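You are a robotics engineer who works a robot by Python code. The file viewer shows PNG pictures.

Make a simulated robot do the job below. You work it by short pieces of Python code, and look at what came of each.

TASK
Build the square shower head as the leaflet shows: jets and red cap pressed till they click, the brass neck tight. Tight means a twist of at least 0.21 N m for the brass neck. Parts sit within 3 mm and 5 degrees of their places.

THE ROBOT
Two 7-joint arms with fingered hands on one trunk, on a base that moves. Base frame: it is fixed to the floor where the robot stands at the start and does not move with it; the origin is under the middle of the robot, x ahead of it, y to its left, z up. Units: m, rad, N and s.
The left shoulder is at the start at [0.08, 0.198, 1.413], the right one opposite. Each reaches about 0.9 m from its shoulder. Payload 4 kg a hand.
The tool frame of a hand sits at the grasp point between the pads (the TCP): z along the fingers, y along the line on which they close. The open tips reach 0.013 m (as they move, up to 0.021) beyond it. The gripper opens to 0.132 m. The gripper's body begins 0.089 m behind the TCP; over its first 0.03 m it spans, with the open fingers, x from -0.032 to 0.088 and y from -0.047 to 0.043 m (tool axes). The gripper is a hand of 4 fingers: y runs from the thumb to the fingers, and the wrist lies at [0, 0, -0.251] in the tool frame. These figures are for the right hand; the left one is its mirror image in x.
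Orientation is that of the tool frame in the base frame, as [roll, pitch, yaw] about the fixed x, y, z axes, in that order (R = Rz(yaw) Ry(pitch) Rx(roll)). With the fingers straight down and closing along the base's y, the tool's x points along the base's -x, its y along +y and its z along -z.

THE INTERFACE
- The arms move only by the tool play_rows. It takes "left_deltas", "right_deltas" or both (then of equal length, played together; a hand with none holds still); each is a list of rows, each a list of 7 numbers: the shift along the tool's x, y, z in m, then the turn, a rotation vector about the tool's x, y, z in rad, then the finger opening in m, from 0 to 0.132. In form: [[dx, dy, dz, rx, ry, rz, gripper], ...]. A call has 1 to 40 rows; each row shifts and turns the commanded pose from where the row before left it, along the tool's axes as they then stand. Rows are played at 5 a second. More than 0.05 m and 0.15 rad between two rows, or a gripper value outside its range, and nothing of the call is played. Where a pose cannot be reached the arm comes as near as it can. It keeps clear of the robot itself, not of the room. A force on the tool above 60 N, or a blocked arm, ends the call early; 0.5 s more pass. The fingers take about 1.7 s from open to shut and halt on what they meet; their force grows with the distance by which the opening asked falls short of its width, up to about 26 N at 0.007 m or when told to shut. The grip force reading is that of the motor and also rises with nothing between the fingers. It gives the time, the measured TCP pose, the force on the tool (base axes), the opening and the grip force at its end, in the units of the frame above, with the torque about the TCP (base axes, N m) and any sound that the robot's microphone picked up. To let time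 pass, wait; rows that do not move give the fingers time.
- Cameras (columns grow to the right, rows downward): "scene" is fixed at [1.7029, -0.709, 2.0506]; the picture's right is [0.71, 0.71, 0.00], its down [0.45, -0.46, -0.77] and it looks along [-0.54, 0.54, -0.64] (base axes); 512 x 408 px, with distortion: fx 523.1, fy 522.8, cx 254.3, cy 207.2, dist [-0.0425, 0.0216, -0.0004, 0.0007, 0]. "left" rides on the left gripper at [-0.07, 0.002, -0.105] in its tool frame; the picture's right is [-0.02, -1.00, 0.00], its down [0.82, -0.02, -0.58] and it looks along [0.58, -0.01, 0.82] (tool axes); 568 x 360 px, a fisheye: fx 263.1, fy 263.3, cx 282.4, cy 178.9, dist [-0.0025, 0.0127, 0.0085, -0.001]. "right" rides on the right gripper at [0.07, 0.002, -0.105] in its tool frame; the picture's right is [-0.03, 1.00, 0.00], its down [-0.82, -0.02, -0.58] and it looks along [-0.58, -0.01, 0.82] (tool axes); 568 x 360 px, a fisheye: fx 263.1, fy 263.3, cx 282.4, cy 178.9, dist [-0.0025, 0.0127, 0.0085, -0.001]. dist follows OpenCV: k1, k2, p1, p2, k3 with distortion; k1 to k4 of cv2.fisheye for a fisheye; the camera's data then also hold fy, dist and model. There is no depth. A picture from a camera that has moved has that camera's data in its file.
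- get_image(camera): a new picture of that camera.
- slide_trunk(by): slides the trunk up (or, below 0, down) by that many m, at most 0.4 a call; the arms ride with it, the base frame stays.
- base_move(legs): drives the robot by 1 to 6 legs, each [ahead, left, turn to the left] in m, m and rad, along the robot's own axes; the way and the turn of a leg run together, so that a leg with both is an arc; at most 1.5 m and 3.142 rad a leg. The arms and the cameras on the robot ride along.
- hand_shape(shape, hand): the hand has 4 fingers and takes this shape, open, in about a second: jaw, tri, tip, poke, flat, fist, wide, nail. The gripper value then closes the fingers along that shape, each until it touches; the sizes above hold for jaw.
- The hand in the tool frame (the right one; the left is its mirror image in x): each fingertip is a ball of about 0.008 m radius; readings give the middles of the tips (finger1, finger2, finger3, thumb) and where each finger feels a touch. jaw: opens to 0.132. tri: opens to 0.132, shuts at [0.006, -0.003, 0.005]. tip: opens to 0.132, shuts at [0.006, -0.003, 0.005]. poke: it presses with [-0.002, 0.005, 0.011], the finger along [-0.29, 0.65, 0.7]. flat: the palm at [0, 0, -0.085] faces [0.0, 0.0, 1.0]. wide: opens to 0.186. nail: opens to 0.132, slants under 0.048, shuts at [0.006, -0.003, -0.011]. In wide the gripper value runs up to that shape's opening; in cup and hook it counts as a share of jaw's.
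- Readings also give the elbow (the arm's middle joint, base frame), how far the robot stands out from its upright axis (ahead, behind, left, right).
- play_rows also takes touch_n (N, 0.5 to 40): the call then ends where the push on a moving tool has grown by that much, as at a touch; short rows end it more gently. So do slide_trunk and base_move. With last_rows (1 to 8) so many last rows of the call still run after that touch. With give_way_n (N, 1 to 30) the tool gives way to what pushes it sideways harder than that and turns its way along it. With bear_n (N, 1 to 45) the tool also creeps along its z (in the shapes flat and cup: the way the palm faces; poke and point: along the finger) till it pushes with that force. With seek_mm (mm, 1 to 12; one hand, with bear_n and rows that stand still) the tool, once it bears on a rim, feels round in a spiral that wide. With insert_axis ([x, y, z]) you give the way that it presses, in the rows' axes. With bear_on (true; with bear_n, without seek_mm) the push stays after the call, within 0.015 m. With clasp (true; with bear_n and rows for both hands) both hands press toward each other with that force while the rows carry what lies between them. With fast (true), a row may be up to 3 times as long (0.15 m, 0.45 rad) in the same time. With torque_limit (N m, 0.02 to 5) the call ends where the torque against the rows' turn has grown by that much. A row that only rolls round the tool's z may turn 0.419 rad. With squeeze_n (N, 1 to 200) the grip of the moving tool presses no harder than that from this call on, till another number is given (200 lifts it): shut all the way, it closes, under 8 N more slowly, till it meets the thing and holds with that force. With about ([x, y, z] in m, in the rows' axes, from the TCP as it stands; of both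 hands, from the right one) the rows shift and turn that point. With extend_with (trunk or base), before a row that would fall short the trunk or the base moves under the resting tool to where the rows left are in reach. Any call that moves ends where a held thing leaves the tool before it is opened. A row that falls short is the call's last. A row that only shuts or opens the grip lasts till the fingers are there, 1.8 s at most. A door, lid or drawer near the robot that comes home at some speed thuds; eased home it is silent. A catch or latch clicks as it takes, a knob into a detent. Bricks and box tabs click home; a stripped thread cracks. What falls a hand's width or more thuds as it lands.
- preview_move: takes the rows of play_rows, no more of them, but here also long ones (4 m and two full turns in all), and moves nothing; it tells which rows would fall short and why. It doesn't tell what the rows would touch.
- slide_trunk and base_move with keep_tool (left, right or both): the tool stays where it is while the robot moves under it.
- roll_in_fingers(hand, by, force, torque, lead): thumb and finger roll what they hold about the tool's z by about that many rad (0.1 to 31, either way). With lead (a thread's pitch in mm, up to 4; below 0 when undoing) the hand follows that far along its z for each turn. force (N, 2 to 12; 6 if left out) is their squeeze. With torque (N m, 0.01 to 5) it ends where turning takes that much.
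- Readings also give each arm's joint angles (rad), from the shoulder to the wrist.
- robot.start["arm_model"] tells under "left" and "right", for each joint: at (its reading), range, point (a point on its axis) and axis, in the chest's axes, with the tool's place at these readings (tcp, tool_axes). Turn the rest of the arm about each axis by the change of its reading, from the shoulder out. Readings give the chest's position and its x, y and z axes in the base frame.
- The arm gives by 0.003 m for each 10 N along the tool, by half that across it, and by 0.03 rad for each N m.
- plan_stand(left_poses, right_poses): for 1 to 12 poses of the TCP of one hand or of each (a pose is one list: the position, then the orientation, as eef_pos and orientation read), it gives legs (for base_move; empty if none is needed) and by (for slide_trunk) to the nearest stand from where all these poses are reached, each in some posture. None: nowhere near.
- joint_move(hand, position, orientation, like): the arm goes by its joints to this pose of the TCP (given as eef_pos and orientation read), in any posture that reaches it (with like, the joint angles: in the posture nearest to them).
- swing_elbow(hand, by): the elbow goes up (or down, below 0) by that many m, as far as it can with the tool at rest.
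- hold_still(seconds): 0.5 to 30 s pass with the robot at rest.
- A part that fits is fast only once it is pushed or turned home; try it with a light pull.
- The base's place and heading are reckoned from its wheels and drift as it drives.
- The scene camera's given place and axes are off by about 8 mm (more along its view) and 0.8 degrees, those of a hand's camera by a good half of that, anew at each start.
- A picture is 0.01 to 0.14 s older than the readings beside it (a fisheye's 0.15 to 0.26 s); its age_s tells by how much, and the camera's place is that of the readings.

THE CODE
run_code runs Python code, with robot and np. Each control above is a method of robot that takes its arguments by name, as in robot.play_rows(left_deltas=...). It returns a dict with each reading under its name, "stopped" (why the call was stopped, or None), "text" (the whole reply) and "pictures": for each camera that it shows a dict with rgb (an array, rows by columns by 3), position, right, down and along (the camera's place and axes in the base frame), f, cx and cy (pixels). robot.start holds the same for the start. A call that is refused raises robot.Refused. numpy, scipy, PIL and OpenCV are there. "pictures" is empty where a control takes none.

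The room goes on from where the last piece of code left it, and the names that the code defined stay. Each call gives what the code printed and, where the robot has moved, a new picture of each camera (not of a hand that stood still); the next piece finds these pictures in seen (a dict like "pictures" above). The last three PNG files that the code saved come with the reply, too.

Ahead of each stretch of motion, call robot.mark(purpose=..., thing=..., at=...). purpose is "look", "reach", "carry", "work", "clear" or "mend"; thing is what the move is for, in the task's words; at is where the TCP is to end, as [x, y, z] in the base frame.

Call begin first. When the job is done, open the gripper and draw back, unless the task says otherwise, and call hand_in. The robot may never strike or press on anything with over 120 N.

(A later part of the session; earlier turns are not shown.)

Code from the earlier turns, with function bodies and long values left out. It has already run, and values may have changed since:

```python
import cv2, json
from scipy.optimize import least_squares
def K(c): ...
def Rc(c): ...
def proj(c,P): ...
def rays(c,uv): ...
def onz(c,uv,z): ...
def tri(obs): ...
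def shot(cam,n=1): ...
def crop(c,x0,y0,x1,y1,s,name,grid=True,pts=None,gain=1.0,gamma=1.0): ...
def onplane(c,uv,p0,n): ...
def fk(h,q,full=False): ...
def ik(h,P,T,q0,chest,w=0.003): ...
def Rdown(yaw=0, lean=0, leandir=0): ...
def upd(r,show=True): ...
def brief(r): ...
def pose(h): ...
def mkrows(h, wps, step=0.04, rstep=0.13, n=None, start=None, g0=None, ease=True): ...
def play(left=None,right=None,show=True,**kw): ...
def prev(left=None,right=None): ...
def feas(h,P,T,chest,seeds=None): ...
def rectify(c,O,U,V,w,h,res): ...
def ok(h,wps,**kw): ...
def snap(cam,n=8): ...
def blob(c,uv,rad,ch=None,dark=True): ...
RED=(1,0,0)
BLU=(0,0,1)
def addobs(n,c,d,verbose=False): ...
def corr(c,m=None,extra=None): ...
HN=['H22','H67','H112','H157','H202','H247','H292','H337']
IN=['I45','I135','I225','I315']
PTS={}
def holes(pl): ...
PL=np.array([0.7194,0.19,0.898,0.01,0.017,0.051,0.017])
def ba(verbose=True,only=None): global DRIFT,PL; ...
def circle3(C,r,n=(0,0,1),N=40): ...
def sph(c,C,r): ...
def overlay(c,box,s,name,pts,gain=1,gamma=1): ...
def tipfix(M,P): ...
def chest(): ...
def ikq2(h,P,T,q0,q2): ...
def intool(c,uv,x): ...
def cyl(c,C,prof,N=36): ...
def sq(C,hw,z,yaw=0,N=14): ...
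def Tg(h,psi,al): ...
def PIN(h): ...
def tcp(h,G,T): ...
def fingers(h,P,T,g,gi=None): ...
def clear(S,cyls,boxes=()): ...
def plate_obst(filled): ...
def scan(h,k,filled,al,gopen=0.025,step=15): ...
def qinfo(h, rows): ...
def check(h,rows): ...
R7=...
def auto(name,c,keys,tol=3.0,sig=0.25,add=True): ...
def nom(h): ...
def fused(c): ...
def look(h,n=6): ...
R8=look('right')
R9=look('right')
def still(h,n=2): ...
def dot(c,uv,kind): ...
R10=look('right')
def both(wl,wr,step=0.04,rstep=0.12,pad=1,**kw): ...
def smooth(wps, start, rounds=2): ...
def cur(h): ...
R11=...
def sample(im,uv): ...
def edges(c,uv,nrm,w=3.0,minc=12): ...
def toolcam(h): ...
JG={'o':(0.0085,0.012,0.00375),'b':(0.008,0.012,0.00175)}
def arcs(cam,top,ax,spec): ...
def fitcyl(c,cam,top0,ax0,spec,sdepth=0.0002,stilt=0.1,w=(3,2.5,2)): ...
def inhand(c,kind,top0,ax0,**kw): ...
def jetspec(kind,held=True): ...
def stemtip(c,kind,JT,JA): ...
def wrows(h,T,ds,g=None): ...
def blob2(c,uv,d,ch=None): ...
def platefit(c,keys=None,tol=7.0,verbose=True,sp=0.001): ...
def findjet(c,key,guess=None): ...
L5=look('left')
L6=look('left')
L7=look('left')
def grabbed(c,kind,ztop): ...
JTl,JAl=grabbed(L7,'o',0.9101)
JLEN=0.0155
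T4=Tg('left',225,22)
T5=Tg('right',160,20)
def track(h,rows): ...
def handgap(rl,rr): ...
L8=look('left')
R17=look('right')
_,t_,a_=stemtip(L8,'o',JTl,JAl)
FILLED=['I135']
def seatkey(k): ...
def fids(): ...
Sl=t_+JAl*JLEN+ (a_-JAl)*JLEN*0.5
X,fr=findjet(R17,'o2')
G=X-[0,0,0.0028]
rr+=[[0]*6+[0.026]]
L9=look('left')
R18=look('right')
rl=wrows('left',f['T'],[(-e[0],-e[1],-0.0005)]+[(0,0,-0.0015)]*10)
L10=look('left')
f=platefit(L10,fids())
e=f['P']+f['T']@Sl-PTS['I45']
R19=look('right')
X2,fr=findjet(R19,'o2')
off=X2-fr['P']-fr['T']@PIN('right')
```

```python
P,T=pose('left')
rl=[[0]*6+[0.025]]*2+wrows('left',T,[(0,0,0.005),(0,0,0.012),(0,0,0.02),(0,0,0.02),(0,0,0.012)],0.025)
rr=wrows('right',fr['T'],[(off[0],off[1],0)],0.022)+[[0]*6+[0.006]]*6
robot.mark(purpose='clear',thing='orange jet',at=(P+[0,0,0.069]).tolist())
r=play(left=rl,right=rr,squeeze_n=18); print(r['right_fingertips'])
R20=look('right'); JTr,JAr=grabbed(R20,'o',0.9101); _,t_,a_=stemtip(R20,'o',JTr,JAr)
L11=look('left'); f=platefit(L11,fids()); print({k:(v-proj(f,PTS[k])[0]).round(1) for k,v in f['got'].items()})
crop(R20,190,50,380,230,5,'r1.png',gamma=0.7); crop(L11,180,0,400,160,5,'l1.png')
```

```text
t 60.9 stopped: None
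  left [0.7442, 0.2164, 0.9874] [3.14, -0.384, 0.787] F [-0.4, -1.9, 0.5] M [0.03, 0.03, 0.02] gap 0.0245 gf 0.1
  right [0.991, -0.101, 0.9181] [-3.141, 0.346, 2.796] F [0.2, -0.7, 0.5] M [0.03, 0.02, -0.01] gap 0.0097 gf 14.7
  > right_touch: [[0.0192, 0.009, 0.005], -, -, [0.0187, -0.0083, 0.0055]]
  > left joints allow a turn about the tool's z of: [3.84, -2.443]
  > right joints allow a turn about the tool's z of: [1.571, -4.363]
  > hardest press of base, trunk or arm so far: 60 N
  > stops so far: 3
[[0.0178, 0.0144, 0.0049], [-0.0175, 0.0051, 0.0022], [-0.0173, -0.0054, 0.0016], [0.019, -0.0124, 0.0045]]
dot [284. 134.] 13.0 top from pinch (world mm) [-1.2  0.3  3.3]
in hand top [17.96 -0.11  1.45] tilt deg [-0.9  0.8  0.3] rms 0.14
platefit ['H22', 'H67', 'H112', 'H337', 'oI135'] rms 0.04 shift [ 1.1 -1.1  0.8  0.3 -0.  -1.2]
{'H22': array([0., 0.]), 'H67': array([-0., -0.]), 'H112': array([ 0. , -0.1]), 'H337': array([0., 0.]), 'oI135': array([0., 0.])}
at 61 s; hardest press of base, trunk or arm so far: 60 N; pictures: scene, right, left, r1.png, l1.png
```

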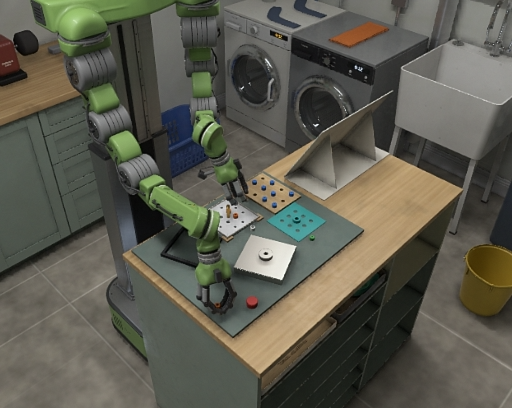

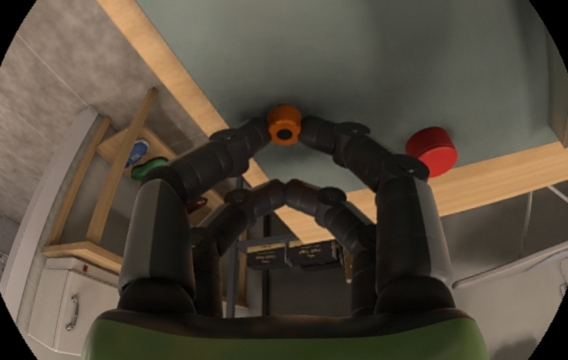

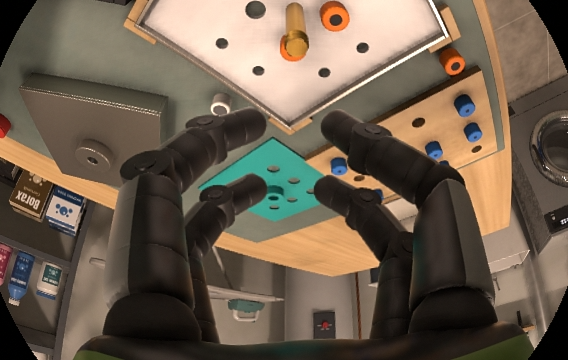

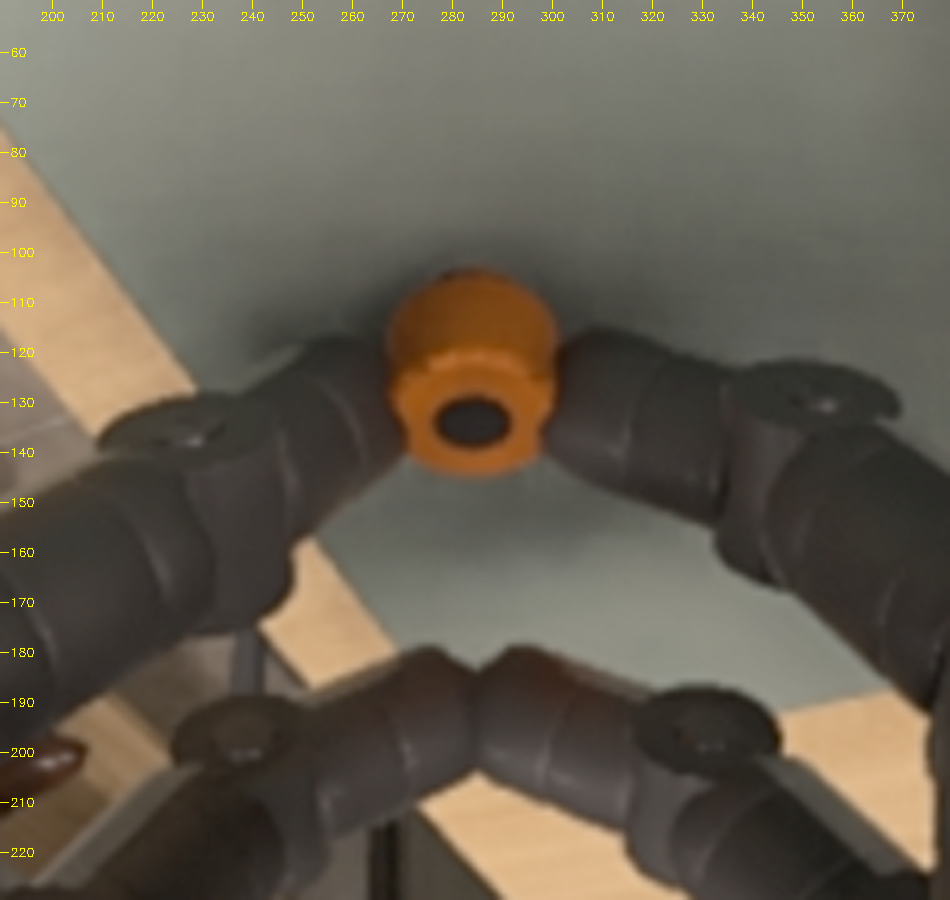

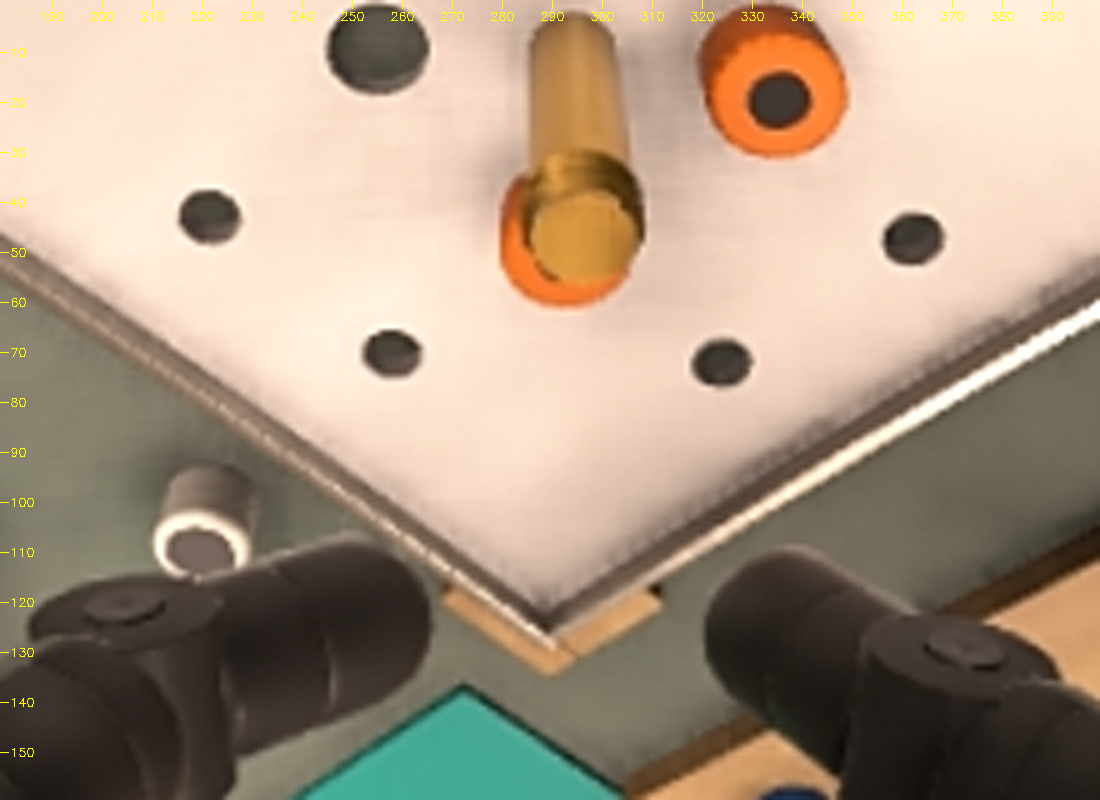

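```python
def sizefit(c,kind,top0,ax0,spec=None):
    # upright jet, free position; returns top in tool
    R,hh,rd=JG[kind]
    spec=spec or [(R,hh,-100,100,30),(rd,0,0,345,24)]
    return fitcyl(c,toolcam(c['hand']),top0,ax0,spec,sdepth=0.02,stilt=0.2)
def zplane(c,kind,guess,z):
    f=fused(c); b=blob2(c,guess,14 if kind=='o' else 7,RED if kind=='o' else BLU); return f['T'].T@(onz(f,b[0],z)[0]-f['P']),f['T'].T@np.array([0,0,-1.])
def dotwidth(c,kind,top,ax):
    cam=toolcam(c['hand']); rd=JG[kind][2]; spec=[(rd,0,0,350,36)]
    uv,n=arcs(cam,top,ax,spec); off,okk=edges(c,uv,n,2.5); p=uv+off[:,None]*n
    (cx,cy),(a,b),ang=cv2.fitEllipse(p[okk].astype(np.float32)); return max(a,b),min(a,b)
def bodywidth(c,kind,top,ax,ds=(0.0085,0.0095,0.0105,0.0115)):
    cam=toolcam(c['hand']); R=JG[kind][0]; w=[]
    for d in ds:
        uv,n=arcs(cam,top,ax,[(R,d,-85,85,2)]); n=(uv-uv.mean(0)); n/=np.linalg.norm(n,axis=1)[:,None]
        off,okk=edges(c,uv,n,2.5)
        if okk.all(): w.append(off.sum()/np.linalg.norm(uv[0]-uv[1]))
    return np.array(w)
for nm,c,g in (('R7',R7,(284.7,102.5)),('R8',R8,(282.6,135.5)),('R9',R9,(283,134.7)),('R10',R10,(283,134.5)),('R17',R17,(282,101)),('R18',R18,(286.5,133.5)),('R19',R19,(286,135.8)),('R20',R20,(284,134)),('L5',L5,(295,85.5)),('L6',L6,(292,127)),('L7',L7,(294.7,128))):
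    t,a=zplane(c,'o',g,0.9101); D=np.linalg.norm(t-toolcam(c['hand'])['position']); w=dotwidth(c,'o',t,a); bw=bodywidth(c,'o',t,a)
    print(nm,(t*1000).round(1),'D',round(D*1000,1),'dot mm',round(w[0]*D/263.1*1000,3),'body rel %',(bw*100).round(1))
```

```text
R7 [26.3  0.6 24.4] D 146.2 dot mm 7.747 body rel % [-1.1 -0.7 -0.5 -0.4]
R8 [16.1 -0.9  3.8] D 131.0 dot mm 7.879 body rel % [-1.2 -0.5 -0.3 -0.3]
R9 [16.6 -0.5  3.7] D 130.7 dot mm 7.963 body rel % [-4.1 -2.9 -0.2  0.3]
R10 [16.8 -0.6  3.7] D 130.6 dot mm 7.819 body rel % [-4.5 -2.4 -0.2  0.2]
R17 [26.7 -1.  27.1] D 148.6 dot mm 7.828 body rel % [-1.7 -1.1 -0.4  0.1]
R18 [18.2  1.1  1.5] D 128.0 dot mm 7.586 body rel % [-1.7 -1.3 -1.8 -2.1]
R19 [16.6  0.8  2.4] D 129.5 dot mm 7.831 body rel % [ 0.1 -0.2 -0.1 -0. ]
R20 [18.  -0.1  1.5] D 128.1 dot mm 7.745 body rel % [-2.7  0.6  2.8  3.2]
L5 [-29.8  -1.3  26.8] D 137.1 dot mm 8.024 body rel % [-2.  -1.8 -1.4 -1.1]
L6 [-17.6   0.3   1.9] D 117.7 dot mm 7.85 body rel % [1.4 1.1 1.2 1.9]
L7 [-16.7  -1.1   2.9] D 119.1 dot mm 7.808 body rel % [ 0.2  0.1  0.4 -0.7]
at 61 s; hardest press of base, trunk or arm so far: 60 N; pictures: none, as the robot has not moved
```

```python
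cam=toolcam('right'); d_=t_-cam['position']; JTr=cam['position']+d_/np.linalg.norm(d_)*0.1296; print(JTr)
Sr=JTr+JAr*JLEN; T6=Tg('right',135,20); P0,_=pose('right')
Pend=PTS['I315']+[0,0,0.036]-T6@Sr
wr=smooth([(P0+[0,0,0.045],T5,0.006),((0.90,0.0,0.985),Tg('right',150,20),0.006),(Pend+[0.02,-0.02,0.015],T6,0.006),(Pend,T6,0.006)],cur('right'))
Pl0,Tl0=pose('left')
wl=smooth([((0.80,0.32,0.995),Tg('left',190,20),0.025),((0.85,0.365,0.995),Tg('left',140,20),0.025)],cur('left'))
rr=mkrows('right',wr,step=0.035); rr+=[[0]*6+[0.006]]
rl=mkrows('left',wl,step=0.035,rstep=0.14); n=max(len(rl),len(rr)); print(len(rl),len(rr))
if len(rr)<=len(rl)+1: rr=mkrows('right',wr,n=len(rl)+1)+[[0]*6+[0.006]]
rl+=[[0]*6+[0.025]]*(len(rr)-len(rl))
print(handgap(rl,rr)); print(qinfo('left',rl)[-1].round(2),qinfo('right',rr)[-1].round(2))
t=robot.preview_move(left_deltas=rl,right_deltas=rr)['text']; print(t.split('\n')[0])
if 'every row is in reach' in t and handgap(rl,rr).min()>0.04:
    robot.mark(purpose='carry',thing='orange jet',at=(PTS['I315']-[0,0,0.003]-T6@Sr).tolist())
    r=play(left=rl,right=rr); print(r['left_joint angles'],r['right_joint angles'])
    R21=look('right'); f=platefit(R21,fids()); _,t_,a_=stemtip(R21,'o',JTr,JAr)
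    crop(R21,170,0,420,220,5,'r1.png',gamma=0.8,pts=proj(f,[PTS[k] for k in fids()]))
```

```text
[ 0.01729546 -0.0001141   0.00282504]
12 14
[0.2  0.2  0.19 0.18 0.17 0.15 0.14 0.13 0.12 0.11 0.11 0.1  0.1  0.1 ]
[ 0.2  -0.18  0.72  1.53  1.13 -2.31 -1.51  0.    0.  ] [-0.8  -0.18  0.69  1.45  1.78  2.51  2.03  0.    0.  ]
every row is in reach
t 65.0 stopped: None
  left [0.8492, 0.3638, 0.9969] [3.14, -0.349, -0.69] F [0.1, 0.0, 0.5] M [0.01, 0.02, -0.01] gap 0.0246 gf 0.1
  right [0.7438, 0.1617, 0.9588] [3.141, 0.351, 2.354] F [0.5, 0.2, 0.0] M [0.0, 0.0, 0.01] gap 0.0096 gf 13.0
  > right_touch: [[0.0189, 0.0094, 0.0057], -, -, [0.0193, -0.0077, 0.005]]
  > left joints allow a turn about the tool's z of: [1.571, -4.887]
  > right joints allow a turn about the tool's z of: [1.047, -5.411]
  > hardest press of base, trunk or arm so far: 60 N
  > stops so far: 3
[0.197, -0.201, 0.756, 1.513, 1.129, -2.318, -1.497] [-0.798, -0.175, 0.668, 1.471, 1.758, 2.527, 2.004]
platefit ['H22', 'H202', 'H247', 'H292', 'H337', 'oI45', 'oI135', 'I225'] rms 0.08 shift [ 2.4 -0.1  0.4 -0.2 -3.1 -0.3]
in hand top [17.85 -0.22  3.08] tilt deg [ 0.5  1.1 -0.2] rms 0.35
at 65 s; hardest press of base, trunk or arm so far: 60 N; pictures: scene, right, left, r1.png
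```

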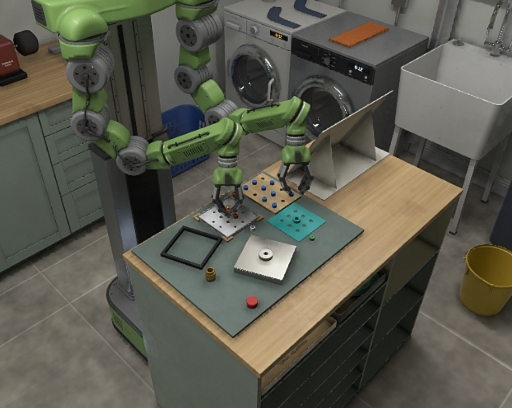

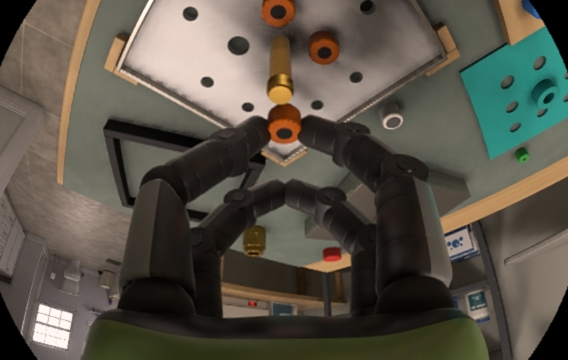

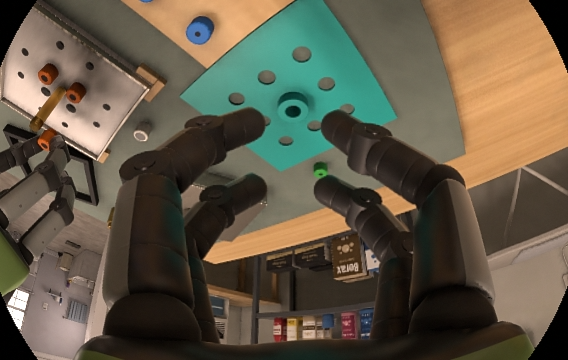

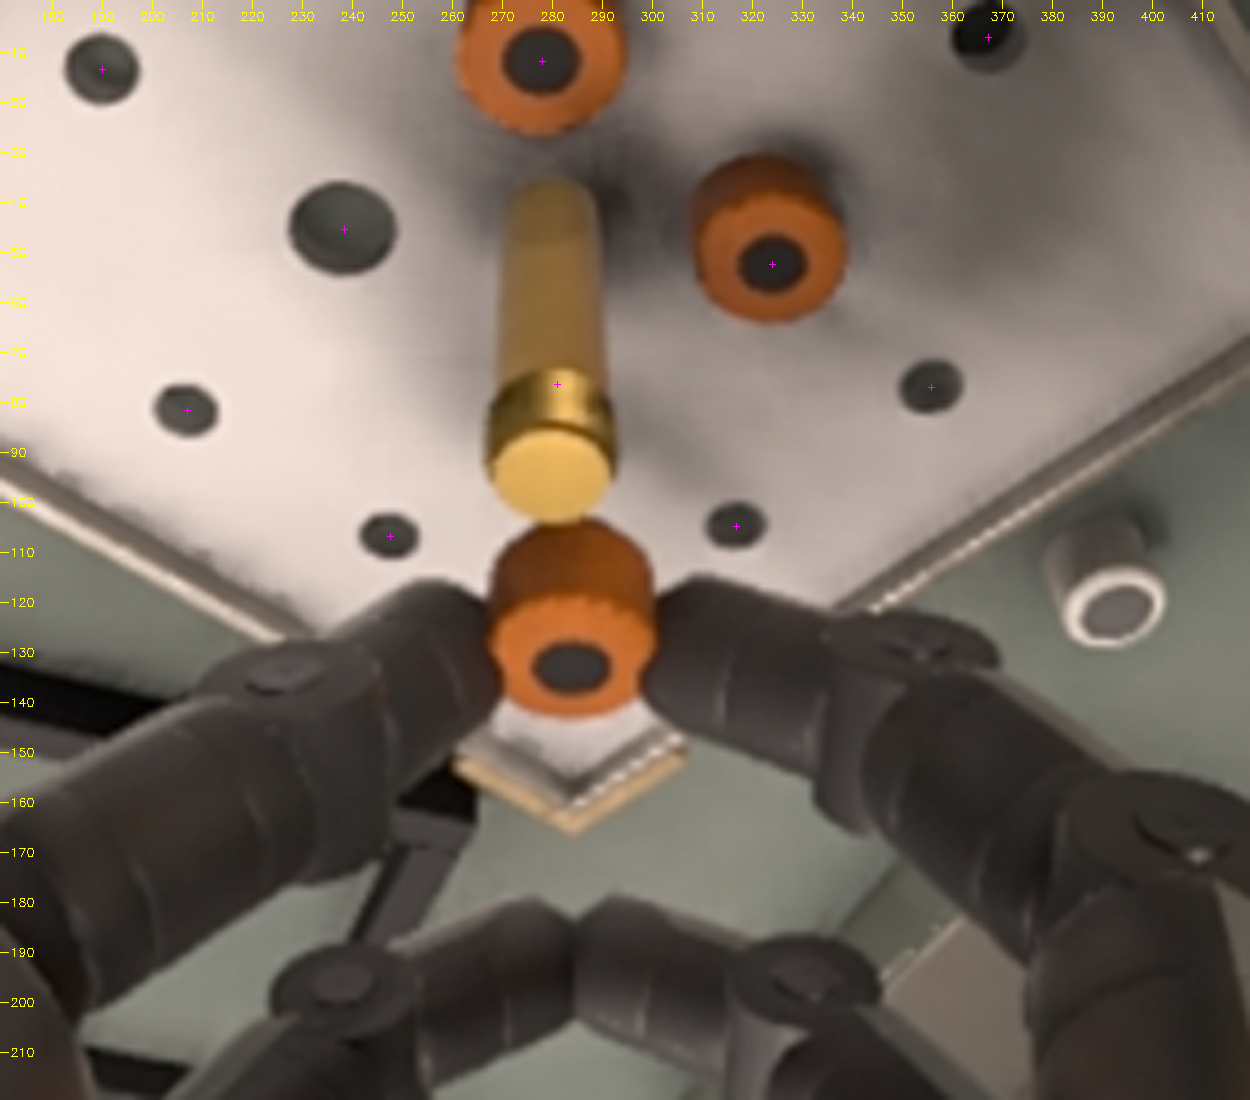

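```python
L12=look('left'); fl=platefit(L12,fids()+['b41'])
Xj=f['P']+f['T']@t_; uv=proj(fl,Xj)[0]; print(uv); crop(L12,10,100,110,190,10,'l1.png',pts=[uv])
b=blob(L12,uv,5,RED); print(b)
if b is not None:
    X,res=tri([(f,proj(f,Xj)[0]),(fl,b[0])]); print('triangulated top in tool',(f['T'].T@(X-f['P'])*1000).round(2),res)
```

```text
platefit ['H22', 'H67', 'H292', 'H337', 'oI45', 'oI135', 'I315', 'b41'] rms 0.19 shift [ 1.1  0.3  0.6  2.7  0.9 -8.3]
[ 46.71316151 144.94724955]
None
at 65 s; hardest press of base, trunk or arm so far: 60 N; pictures: l1.png
```

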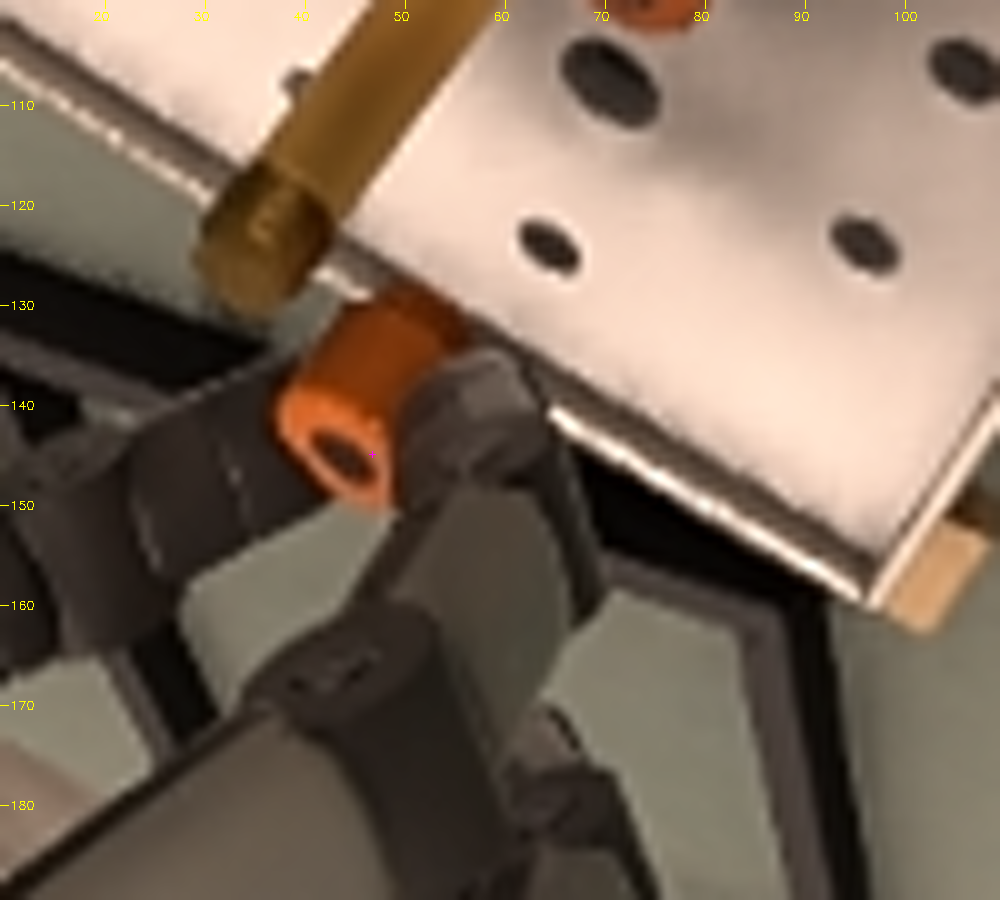

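```python
fl=platefit(L12,fids()); print({k:(v-proj(fl,PTS[k])[0]).round(1).tolist() for k,v in fl['got'].items()})
b=blob(L12,(43.8,145),4,RED); print(b)
uvl=b[0] if b is not None else (43.8,145.0)
X,res=tri([(f,proj(f,Xj)[0]),(fl,uvl)]); print('triangulated top in tool',(f['T'].T@(X-f['P'])*1000).round(2),res,'world diff',((X-Xj)*1000).round(1))
for nm,cc,uv in (('L',fl,(35,127)),): print('stud top pred',proj(fl,PTS['studtop']),proj(f,PTS['studtop']))
print(tri([(f,(280.2,95.3)),(fl,(34.6,127.2))]),PTS['studtop'],PL[:3])
```

```text
platefit ['H22', 'H67', 'H292', 'H337', 'oI45', 'oI135', 'I315'] rms 0.08 shift [-0.3  0.6 -0.1  0.7 -0.  -1.4]
{'H22': [-0.1, -0.1], 'H67': [0.1, -0.0], 'H292': [0.1, 0.1], 'H337': [-0.1, -0.0], 'oI45': [-0.0, 0.1], 'oI135': [-0.0, -0.0], 'I315': [0.1, -0.0]}
(array([ 44.00757576, 145.4156034 ]), np.float64(4.709096382266002))
triangulated top in tool [19.38 -0.2  -0.19] [array([0. , 0.1]), array([-0., -0.])] world diff [-1.8  1.8  2.5]
stud top pred [[ 34.91521021 126.35774607]] [[280.33942268  93.53139037]]
(array([0.71750789, 0.18793686, 0.94859267]), [array([-0. , -0.1]), array([0. , 0.1])]) [0.7173312  0.18823417 0.94783085] [0.71677292 0.18869783 0.8988265 ]
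at 65 s; hardest press of base, trunk or arm so far: 60 N; pictures: none, as the robot has not moved
```

```python
def dotw(c,cam,top,ax,rd=0.0039):
    spec=[(rd,0,0,350,36)]
    for it in range(2):
        uv,n=arcs(cam,top,ax,spec); off,okk=edges(c,uv,n,2.5); p=(uv+off[:,None]*n)[okk]
        X=onplane(cam,p,top,ax); e1=np.cross(ax,cam['position']-top); e1/=np.linalg.norm(e1); e2=np.cross(ax,e1)
        q=np.c_[(X-top)@e1,(X-top)@e2]
        r=least_squares(lambda x:np.hypot((q[:,0]-x[0])/x[2],(q[:,1]-x[1])/x[3])-1,[0,0,rd,rd],x_scale=1e-3); top=top+r.x[0]*e1+r.x[1]*e2
    return (r.x[2:]*2000).round(2)
dn=np.array([0,0,-1.])
for k in ('oI45','oI135'): print('R21',k,dotw(R21,f,PTS[k],dn))
print('held, my estimate',dotw(R21,f,Xj,dn),'triangulated',dotw(R21,f,X,dn))
for c,nm in ((L8,'L8'),(L9,'L9'),(L11,'L11')):
    ff=platefit(c,fids(),verbose=False); print(nm,dotw(c,ff,PTS['oI135'],dn))
ff=platefit(L8,fids(),verbose=False); print('L8 held',dotw(L8,ff,ff['P']+ff['T']@np.array([-16.39,-1.26,3.0])/1000,dn))
ff=platefit(R11,verbose=False); print('R11 held',dotw(R11,ff,ff['P']+ff['T']@np.array([16.45,0,3.81])/1000,dn))
```

```text
R21 oI45 [7.63 7.57]
R21 oI135 [7.71 7.69]
held, my estimate [7.91 7.81] triangulated [7.68 7.57]
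L8 [7.7  7.77]
L9 [7.81 7.83]
L11 [7.68 7.68]
L8 held [7.8  7.79]
R11 held [7.91 7.6 ]
at 65 s; hardest press of base, trunk or arm so far: 60 N; pictures: none, as the robot has not moved
```

```python
JLEN=0.0163
JTr=f['T'].T@(X-f['P']); Sr=JTr+JAr*JLEN
rr=mkrows('right',[(PTS['I315']+[0,0,0.003]-T6@Sr,T6,0.006)],n=5,start=(f['P'],f['T']))+still('right',2)
r=play(right=rr)
R22=look('right'); f=platefit(R22,fids()); e=f['P']+f['T']@Sr-PTS['I315']; print('stem over hole mm',(e*1000).round(2))
L13=look('left'); fl=platefit(L13,fids()); uv=proj(fl,f['P']+f['T']@JTr)[0]; print(uv,blob(L13,uv,4,RED))
crop(L13,20,60,120,150,10,'l1.png',pts=[uv,proj(fl,PTS['I315'])[0],proj(fl,f['P']+f['T']@Sr)[0]])
```

```text
t 66.9 stopped: None
  left [0.8491, 0.3639, 0.9968] [3.138, -0.349, -0.69] F [-0.3, -0.5, -0.5] M [0.0, -0.02, 0.03] gap 0.0246 gf 0.0
  right [0.7447, 0.1575, 0.9232] [-3.14, 0.341, 2.361] F [0.3, 0.4, -0.5] M [-0.01, -0.02, -0.01] gap 0.0096 gf 13.2
  > left_mean force: [-0.02, -0.12, -0.42]
  > right_mean force: [-0.01, 0.05, -0.24]
  > right_touch: [[0.0192, 0.0086, 0.005], -, -, [0.0206, -0.0079, 0.0052]]
  > right joints allow a turn about the tool's z of: [0.873, -5.585]
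  > hardest press of base, trunk or arm so far: 60 N
  > stops so far: 3
platefit ['H67', 'H202', 'H247', 'oI45', 'oI135', 'I225'] rms 0.17 shift [ 2.1  0.2 -0.2  1.4 -3.1 -2. ]
stem over hole mm [-0.12 -0.83  2.49]
platefit ['H67', 'H292', 'H337', 'oI45', 'oI135'] rms 1.36 shift [-0.5  1.  -0.2  0.3  0.3  1.5]
[ 61.48025109 120.77027713] (array([ 61.38642857, 120.70666667]), np.float64(4.975684434534872))
at 67 s; hardest press of base, trunk or arm so far: 60 N; pictures: scene, right, l1.png
```

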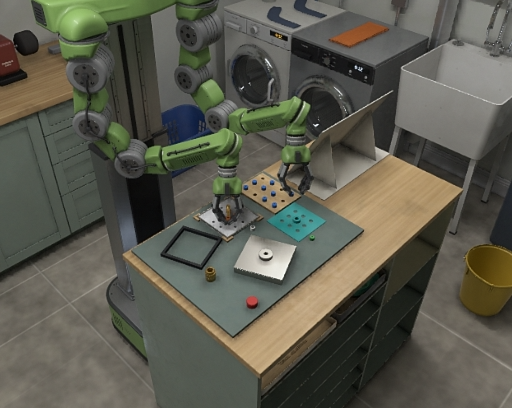

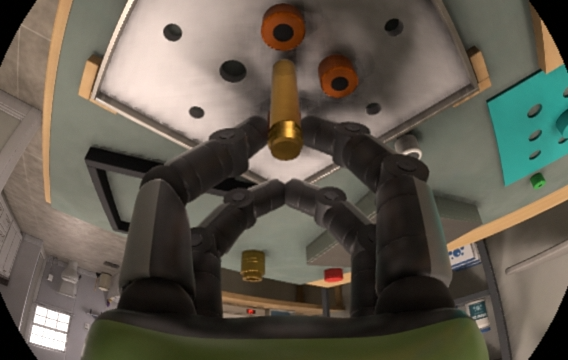

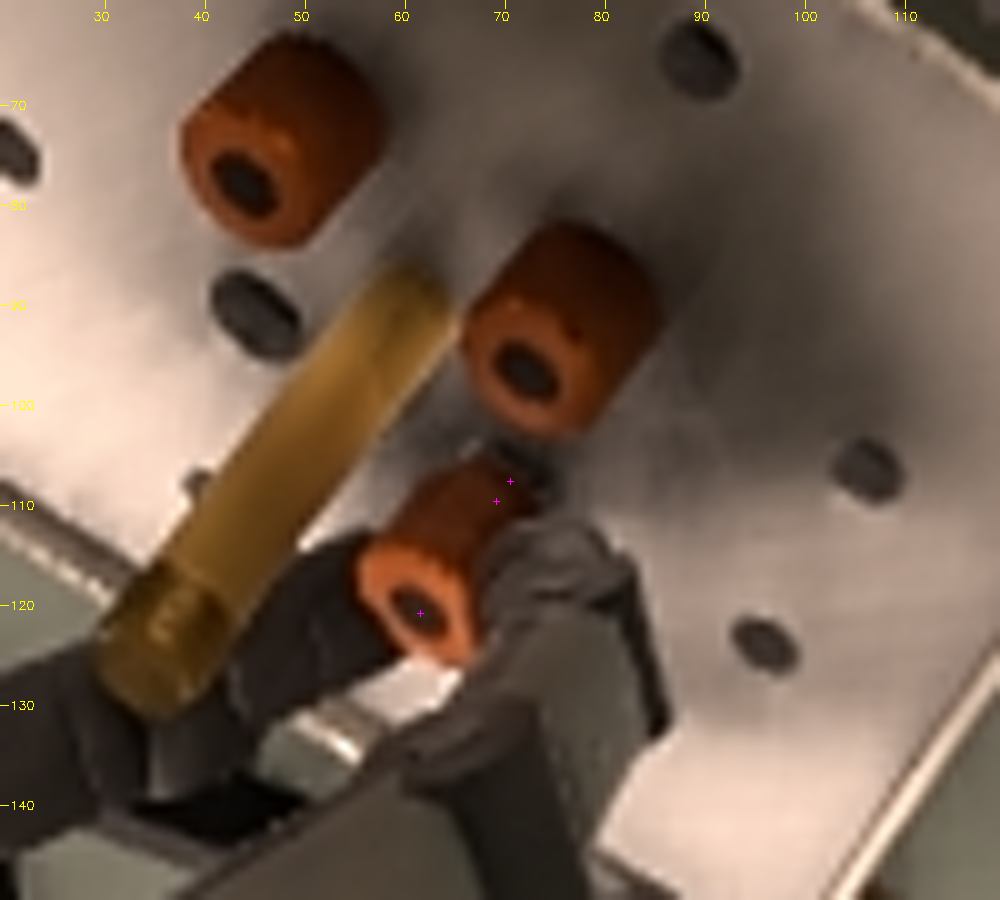

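```python
rr=wrows('right',f['T'],[(-e[0],-e[1]*0.9,-0.0005)]+[(0,0,-0.0015)]*10)
robot.mark(purpose='work',thing='orange jet',at=(PTS['I315']-[0,0,0.004]-T6@Sr).tolist())
r=play(right=rr,touch_n=16)
R23=look('right'); f=platefit(R23,fids()); e=f['P']+f['T']@Sr-PTS['I315']; print('stem over hole mm',(e*1000).round(2))
L14=look('left'); crop(L14,20,60,120,150,8,'l1.png',pts=[proj(fl,PTS['I315']+[0,0,0.0123])[0]])
```

```text
t 69.6 stopped: stopped in row 11 (right hand): the force on the tool changed by as much as was asked; the commanded pose now lies on the row's line, as far along as the tool got
  left [0.849, 0.3637, 0.9969] [3.14, -0.349, -0.69] F [0.1, -0.8, 0.1] M [0.03, -0.02, 0.01] gap 0.0246 gf 0.0
  right [0.7466, 0.159, 0.9191] [-3.138, 0.34, 2.362] F [-0.2, -0.8, 2.6] M [-0.03, 0.04, 0.01] gap 0.0105 gf 17.4
  > right_touch: [[0.0194, 0.0081, 0.0049], -, -, [0.0192, -0.0091, 0.005]]
  > right joints allow a turn about the tool's z of: [0.873, -5.585]
  > hardest press of base, trunk or arm so far: 60 N
  > stops so far: 3
  > stopped in row 11 (right hand): the force on the tool changed by as much as was asked; the commanded pose now lies on the row's line, as far along as the tool got
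platefit ['H67', 'H202', 'H247', 'oI45', 'oI135', 'I225'] rms 0.14 shift [ 2.4  0.3 -0.2  2.1 -1.5 -1.3]
stem over hole mm [ 1.09  0.55 -3.06]
at 70 s; hardest press of base, trunk or arm so far: 60 N; pictures: scene, right, l1.png
```

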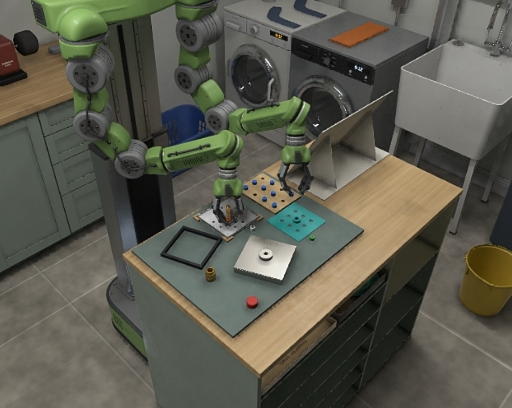

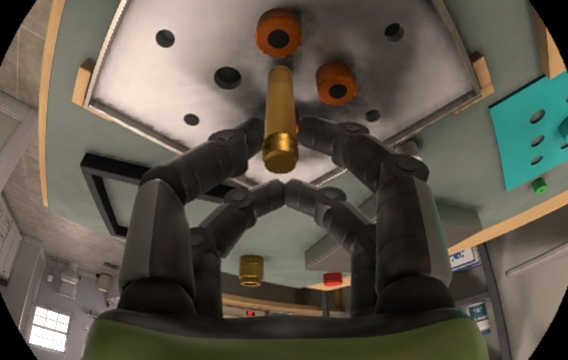

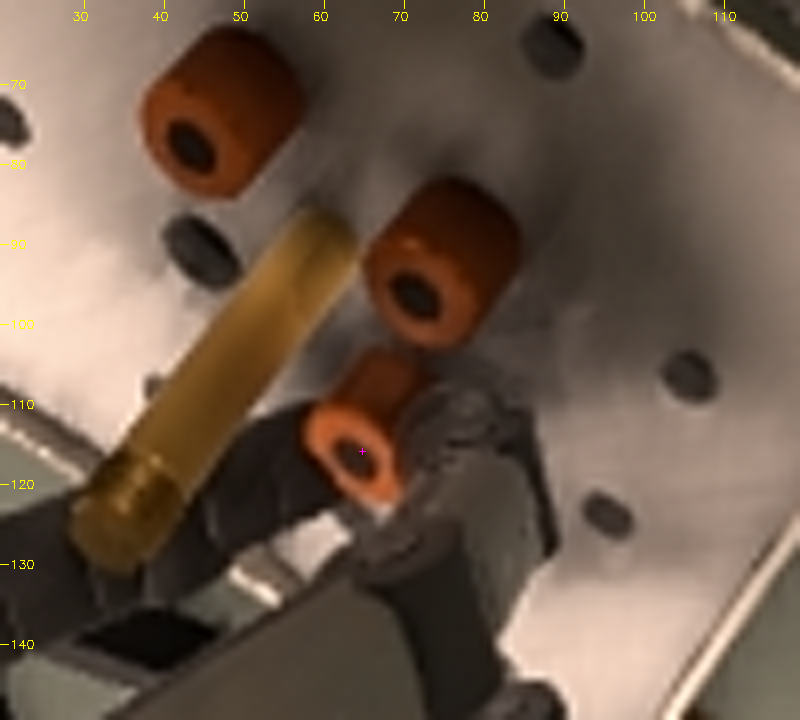

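```python
fl=platefit(L14,['H22','H67','H337','oI45','oI135','I225']); b=blob(L14,(64,116.6),4,RED); print(b,[proj(fl,PTS['I315']+[0,0,0.0123+d])[0].round(1) for d in (0,0.001,0.002)])
ax=[float(v) for v in f['T'].T@np.array([0,0,-1.])]
r=play(right=still('right',5),bear_n=24,insert_axis=ax)
R24=look('right'); f=platefit(R24,fids()); e=f['P']+f['T']@Sr-PTS['I315']; print('stem over hole mm',(e*1000).round(2))
L15=look('left'); fl=platefit(L15,['H22','H67','H337','oI45','oI135','I225']); print(blob(L15,(64,116),4,RED),proj(fl,PTS['I315']+[0,0,0.0123])[0])
```

```text
platefit ['H67', 'H337', 'oI45', 'oI135'] rms 0.11 shift [ 0.4  0.8 -0.4  1.   0.5 -0.2]
(array([ 63.87873226, 116.92082721]), np.float64(4.90769274247823)) [array([ 64.2, 115.9]), array([ 63.7, 116.6]), array([ 63.2, 117.3])]
t 70.8 stopped: None
  left [0.8474, 0.3638, 0.9977] [-3.142, -0.349, -0.69] F [0.9, -1.3, -1.1] M [-0.01, 0.03, -0.01] gap 0.0246 gf 0.0
  right [0.7461, 0.1594, 0.9186] [3.138, 0.337, 2.359] F [-0.3, -4.9, 24.5] M [0.12, 0.34, 0.02] gap 0.0112 gf 18.1
  > left_mean force: [-0.3, 0.22, 0.02]
  > right_mean force: [-0.82, -3.35, 19.81]
  > right_touch: [[0.0211, 0.009, 0.0075], -, -, [0.0199, -0.0115, 0.008]]
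  > right joints allow a turn about the tool's z of: [0.873, -5.585]
  > hardest press of base, trunk or arm so far: 60 N
  > stops so far: 3
platefit ['H67', 'H202', 'H247', 'oI45', 'oI135', 'I225'] rms 0.15 shift [ 1.5 -0.8  0.5  2.4 -2.6 -1.6]
stem over hole mm [ 0.52  0.96 -3.27]
platefit ['H67', 'H337', 'oI45', 'oI135'] rms 0.09 shift [-0.6  0.8  0.1  0.4  0.9 -0.9]
None [ 66.13648798 115.73562477]
at 71 s; hardest press of base, trunk or arm so far: 60 N; pictures: scene
```

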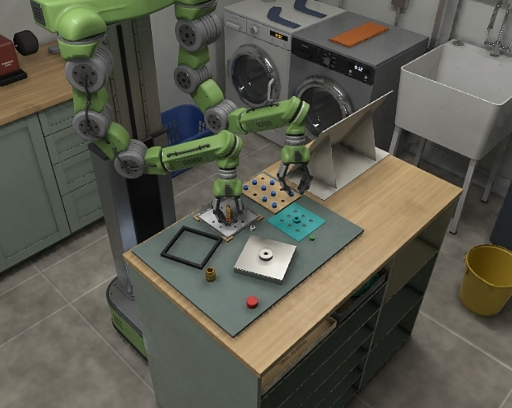

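```python
P,T=pose('right')
robot.mark(purpose='mend',thing='orange jet',at=(P+[0,0,0.003]).tolist())
r=play(right=wrows('right',T,[(0,0,0.001),(0,0,0.0025)],0.023)+[[0]*6+[0.023]]*2)
R25=look('right'); f=platefit(R25,fids()); print('seated top from pinch',((PTS['I315']+[0,0,0.0123]-f['P']-f['T']@PIN('right'))*1000).round(1))
L16=look('left'); fl=platefit(L16,['H22','H67','H337','oI45','oI135','I225']); p=proj(fl,PTS['I315']+[0,0,0.0123])[0]; print(blob(L16,p,4,RED),p)
crop(L16,20,60,120,150,8,'l1.png',pts=[p]); crop(R25,200,60,370,200,6,'r1.png',gamma=0.7)
```

```text
t 72.9 stopped: None
  left [0.8475, 0.3643, 0.9966] [3.14, -0.349, -0.69] F [-0.1, 0.0, 0.5] M [0.04, 0.0, 0.01] gap 0.0246 gf 0.0
  right [0.7464, 0.1605, 0.9176] [3.141, 0.343, 2.357] F [0.1, 1.3, 16.3] M [0.15, 0.23, -0.03] gap 0.0217 gf 0.0
  > left_mean force: [-0.28, -0.27, -0.02]
  > right_mean force: [0.6, 0.49, 15.1]
  > right_touch: [[0.0236, 0.0156, 0.0128], -, -, [0.0225, -0.0209, 0.0141]]
  > right joints allow a turn about the tool's z of: [0.873, -5.585]
  > hardest press of base, trunk or arm so far: 60 N
  > stops so far: 3
platefit ['H67', 'H202', 'H247', 'oI45', 'oI135', 'I225'] rms 0.13 shift [ 2.4  0.1  0.2  1.4 -2.  -0.5]
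seated top from pinch [-3.8  0.4  3.8]
platefit ['H67', 'oI45', 'oI135'] rms 0.11 shift [ 0.3  0.6  0.4 -0.2  0.4  0.4]
(array([ 65.11872146, 116.71643836]), np.float64(5.081187710173536)) [ 65.35504018 115.69079712]
at 73 s; hardest press of base, trunk or arm so far: 60 N; pictures: scene, right, l1.png, r1.png
```

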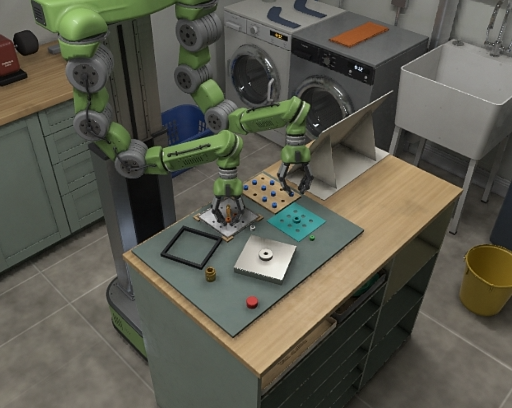

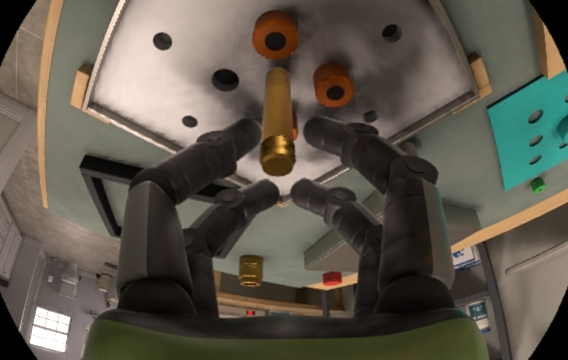

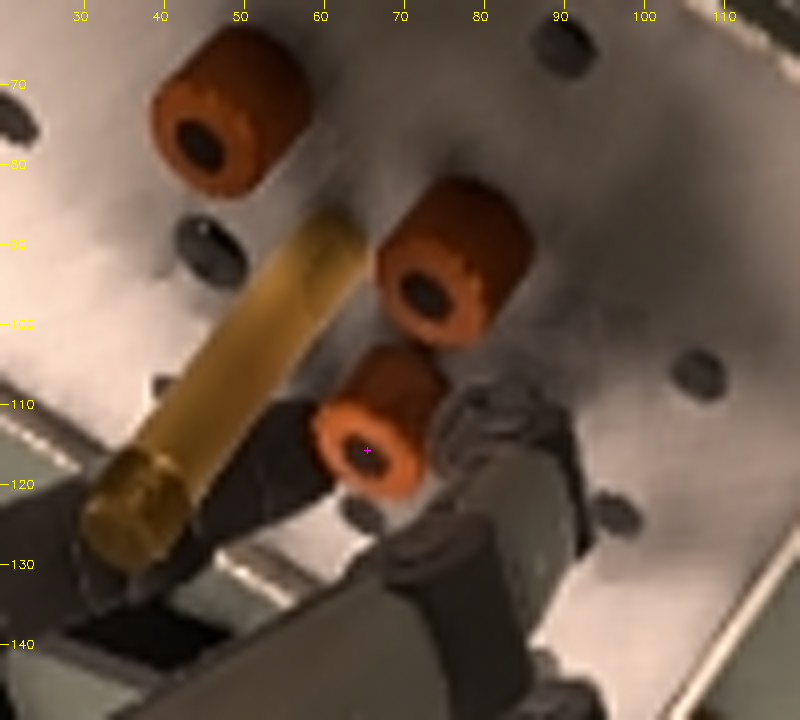

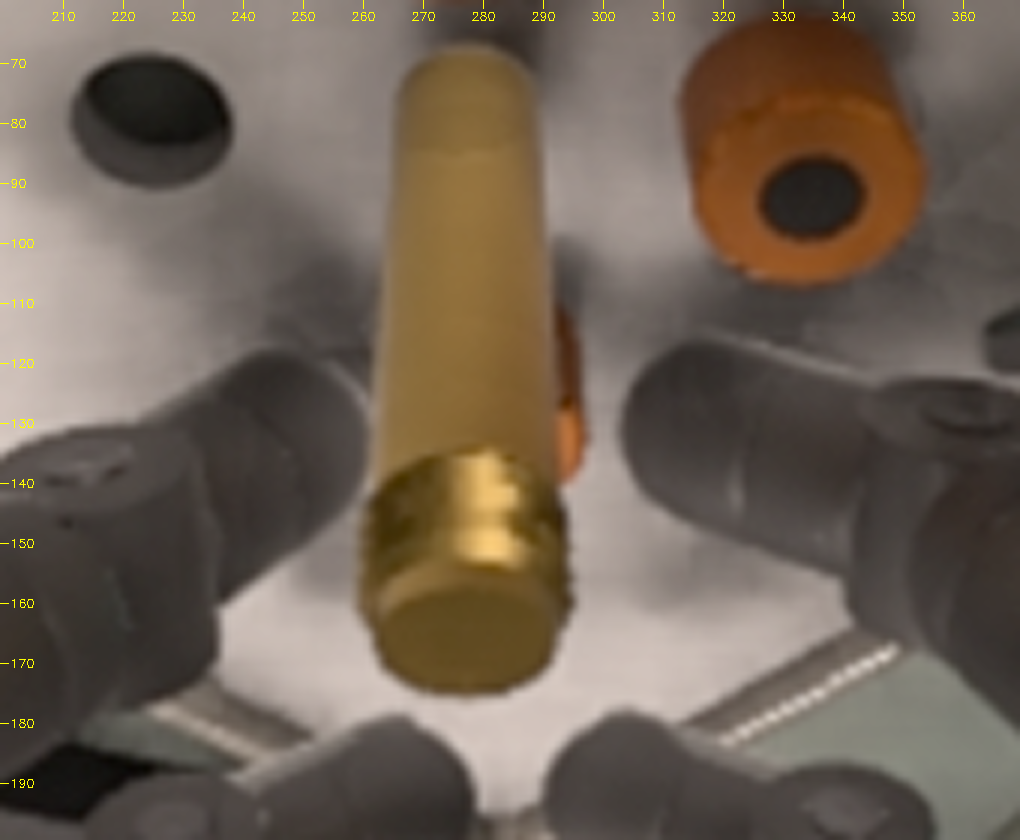

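```python
r=play(right=wrows('right',T,[(0,0,0.004),(-0.0022,0.0012,0.004)],0.023)+[[0]*6+[0.023]]*2)
R26=look('right'); f=platefit(R26,fids()); off=PTS['I315']+[0,0,0.0135]-f['P']-f['T']@PIN('right'); print('top from pinch',(off*1000).round(1))
crop(R26,200,60,370,200,6,'r1.png',gamma=0.7)
```

```text
t 74.2 stopped: None
  left [0.8486, 0.3647, 0.9967] [3.138, -0.349, -0.69] F [0.2, 0.0, -0.6] M [-0.05, -0.01, -0.02] gap 0.0246 gf 0.1
  right [0.7433, 0.1609, 0.9209] [-3.138, 0.346, 2.358] F [1.0, -1.1, 0.1] M [0.01, 0.02, -0.05] gap 0.0218 gf 0.1
  > left_mean force: [0.01, 0.08, 0.02]
  > right_mean force: [-0.26, -0.51, 1.94]
  > right_touch: [[0.0226, 0.0227, 0.0156], -, -, -]
  > right joints allow a turn about the tool's z of: [0.873, -5.585]
  > hardest press of base, trunk or arm so far: 60 N
  > stops so far: 3
platefit ['H67', 'H202', 'H247', 'oI45', 'oI135', 'I225'] rms 0.17 shift [ 2.2 -0.8  0.3  1.7 -2.6 -0.4]
top from pinch [-0.2  1.   2.5]
at 74 s; hardest press of base, trunk or arm so far: 60 N; pictures: scene, right, r1.png
```

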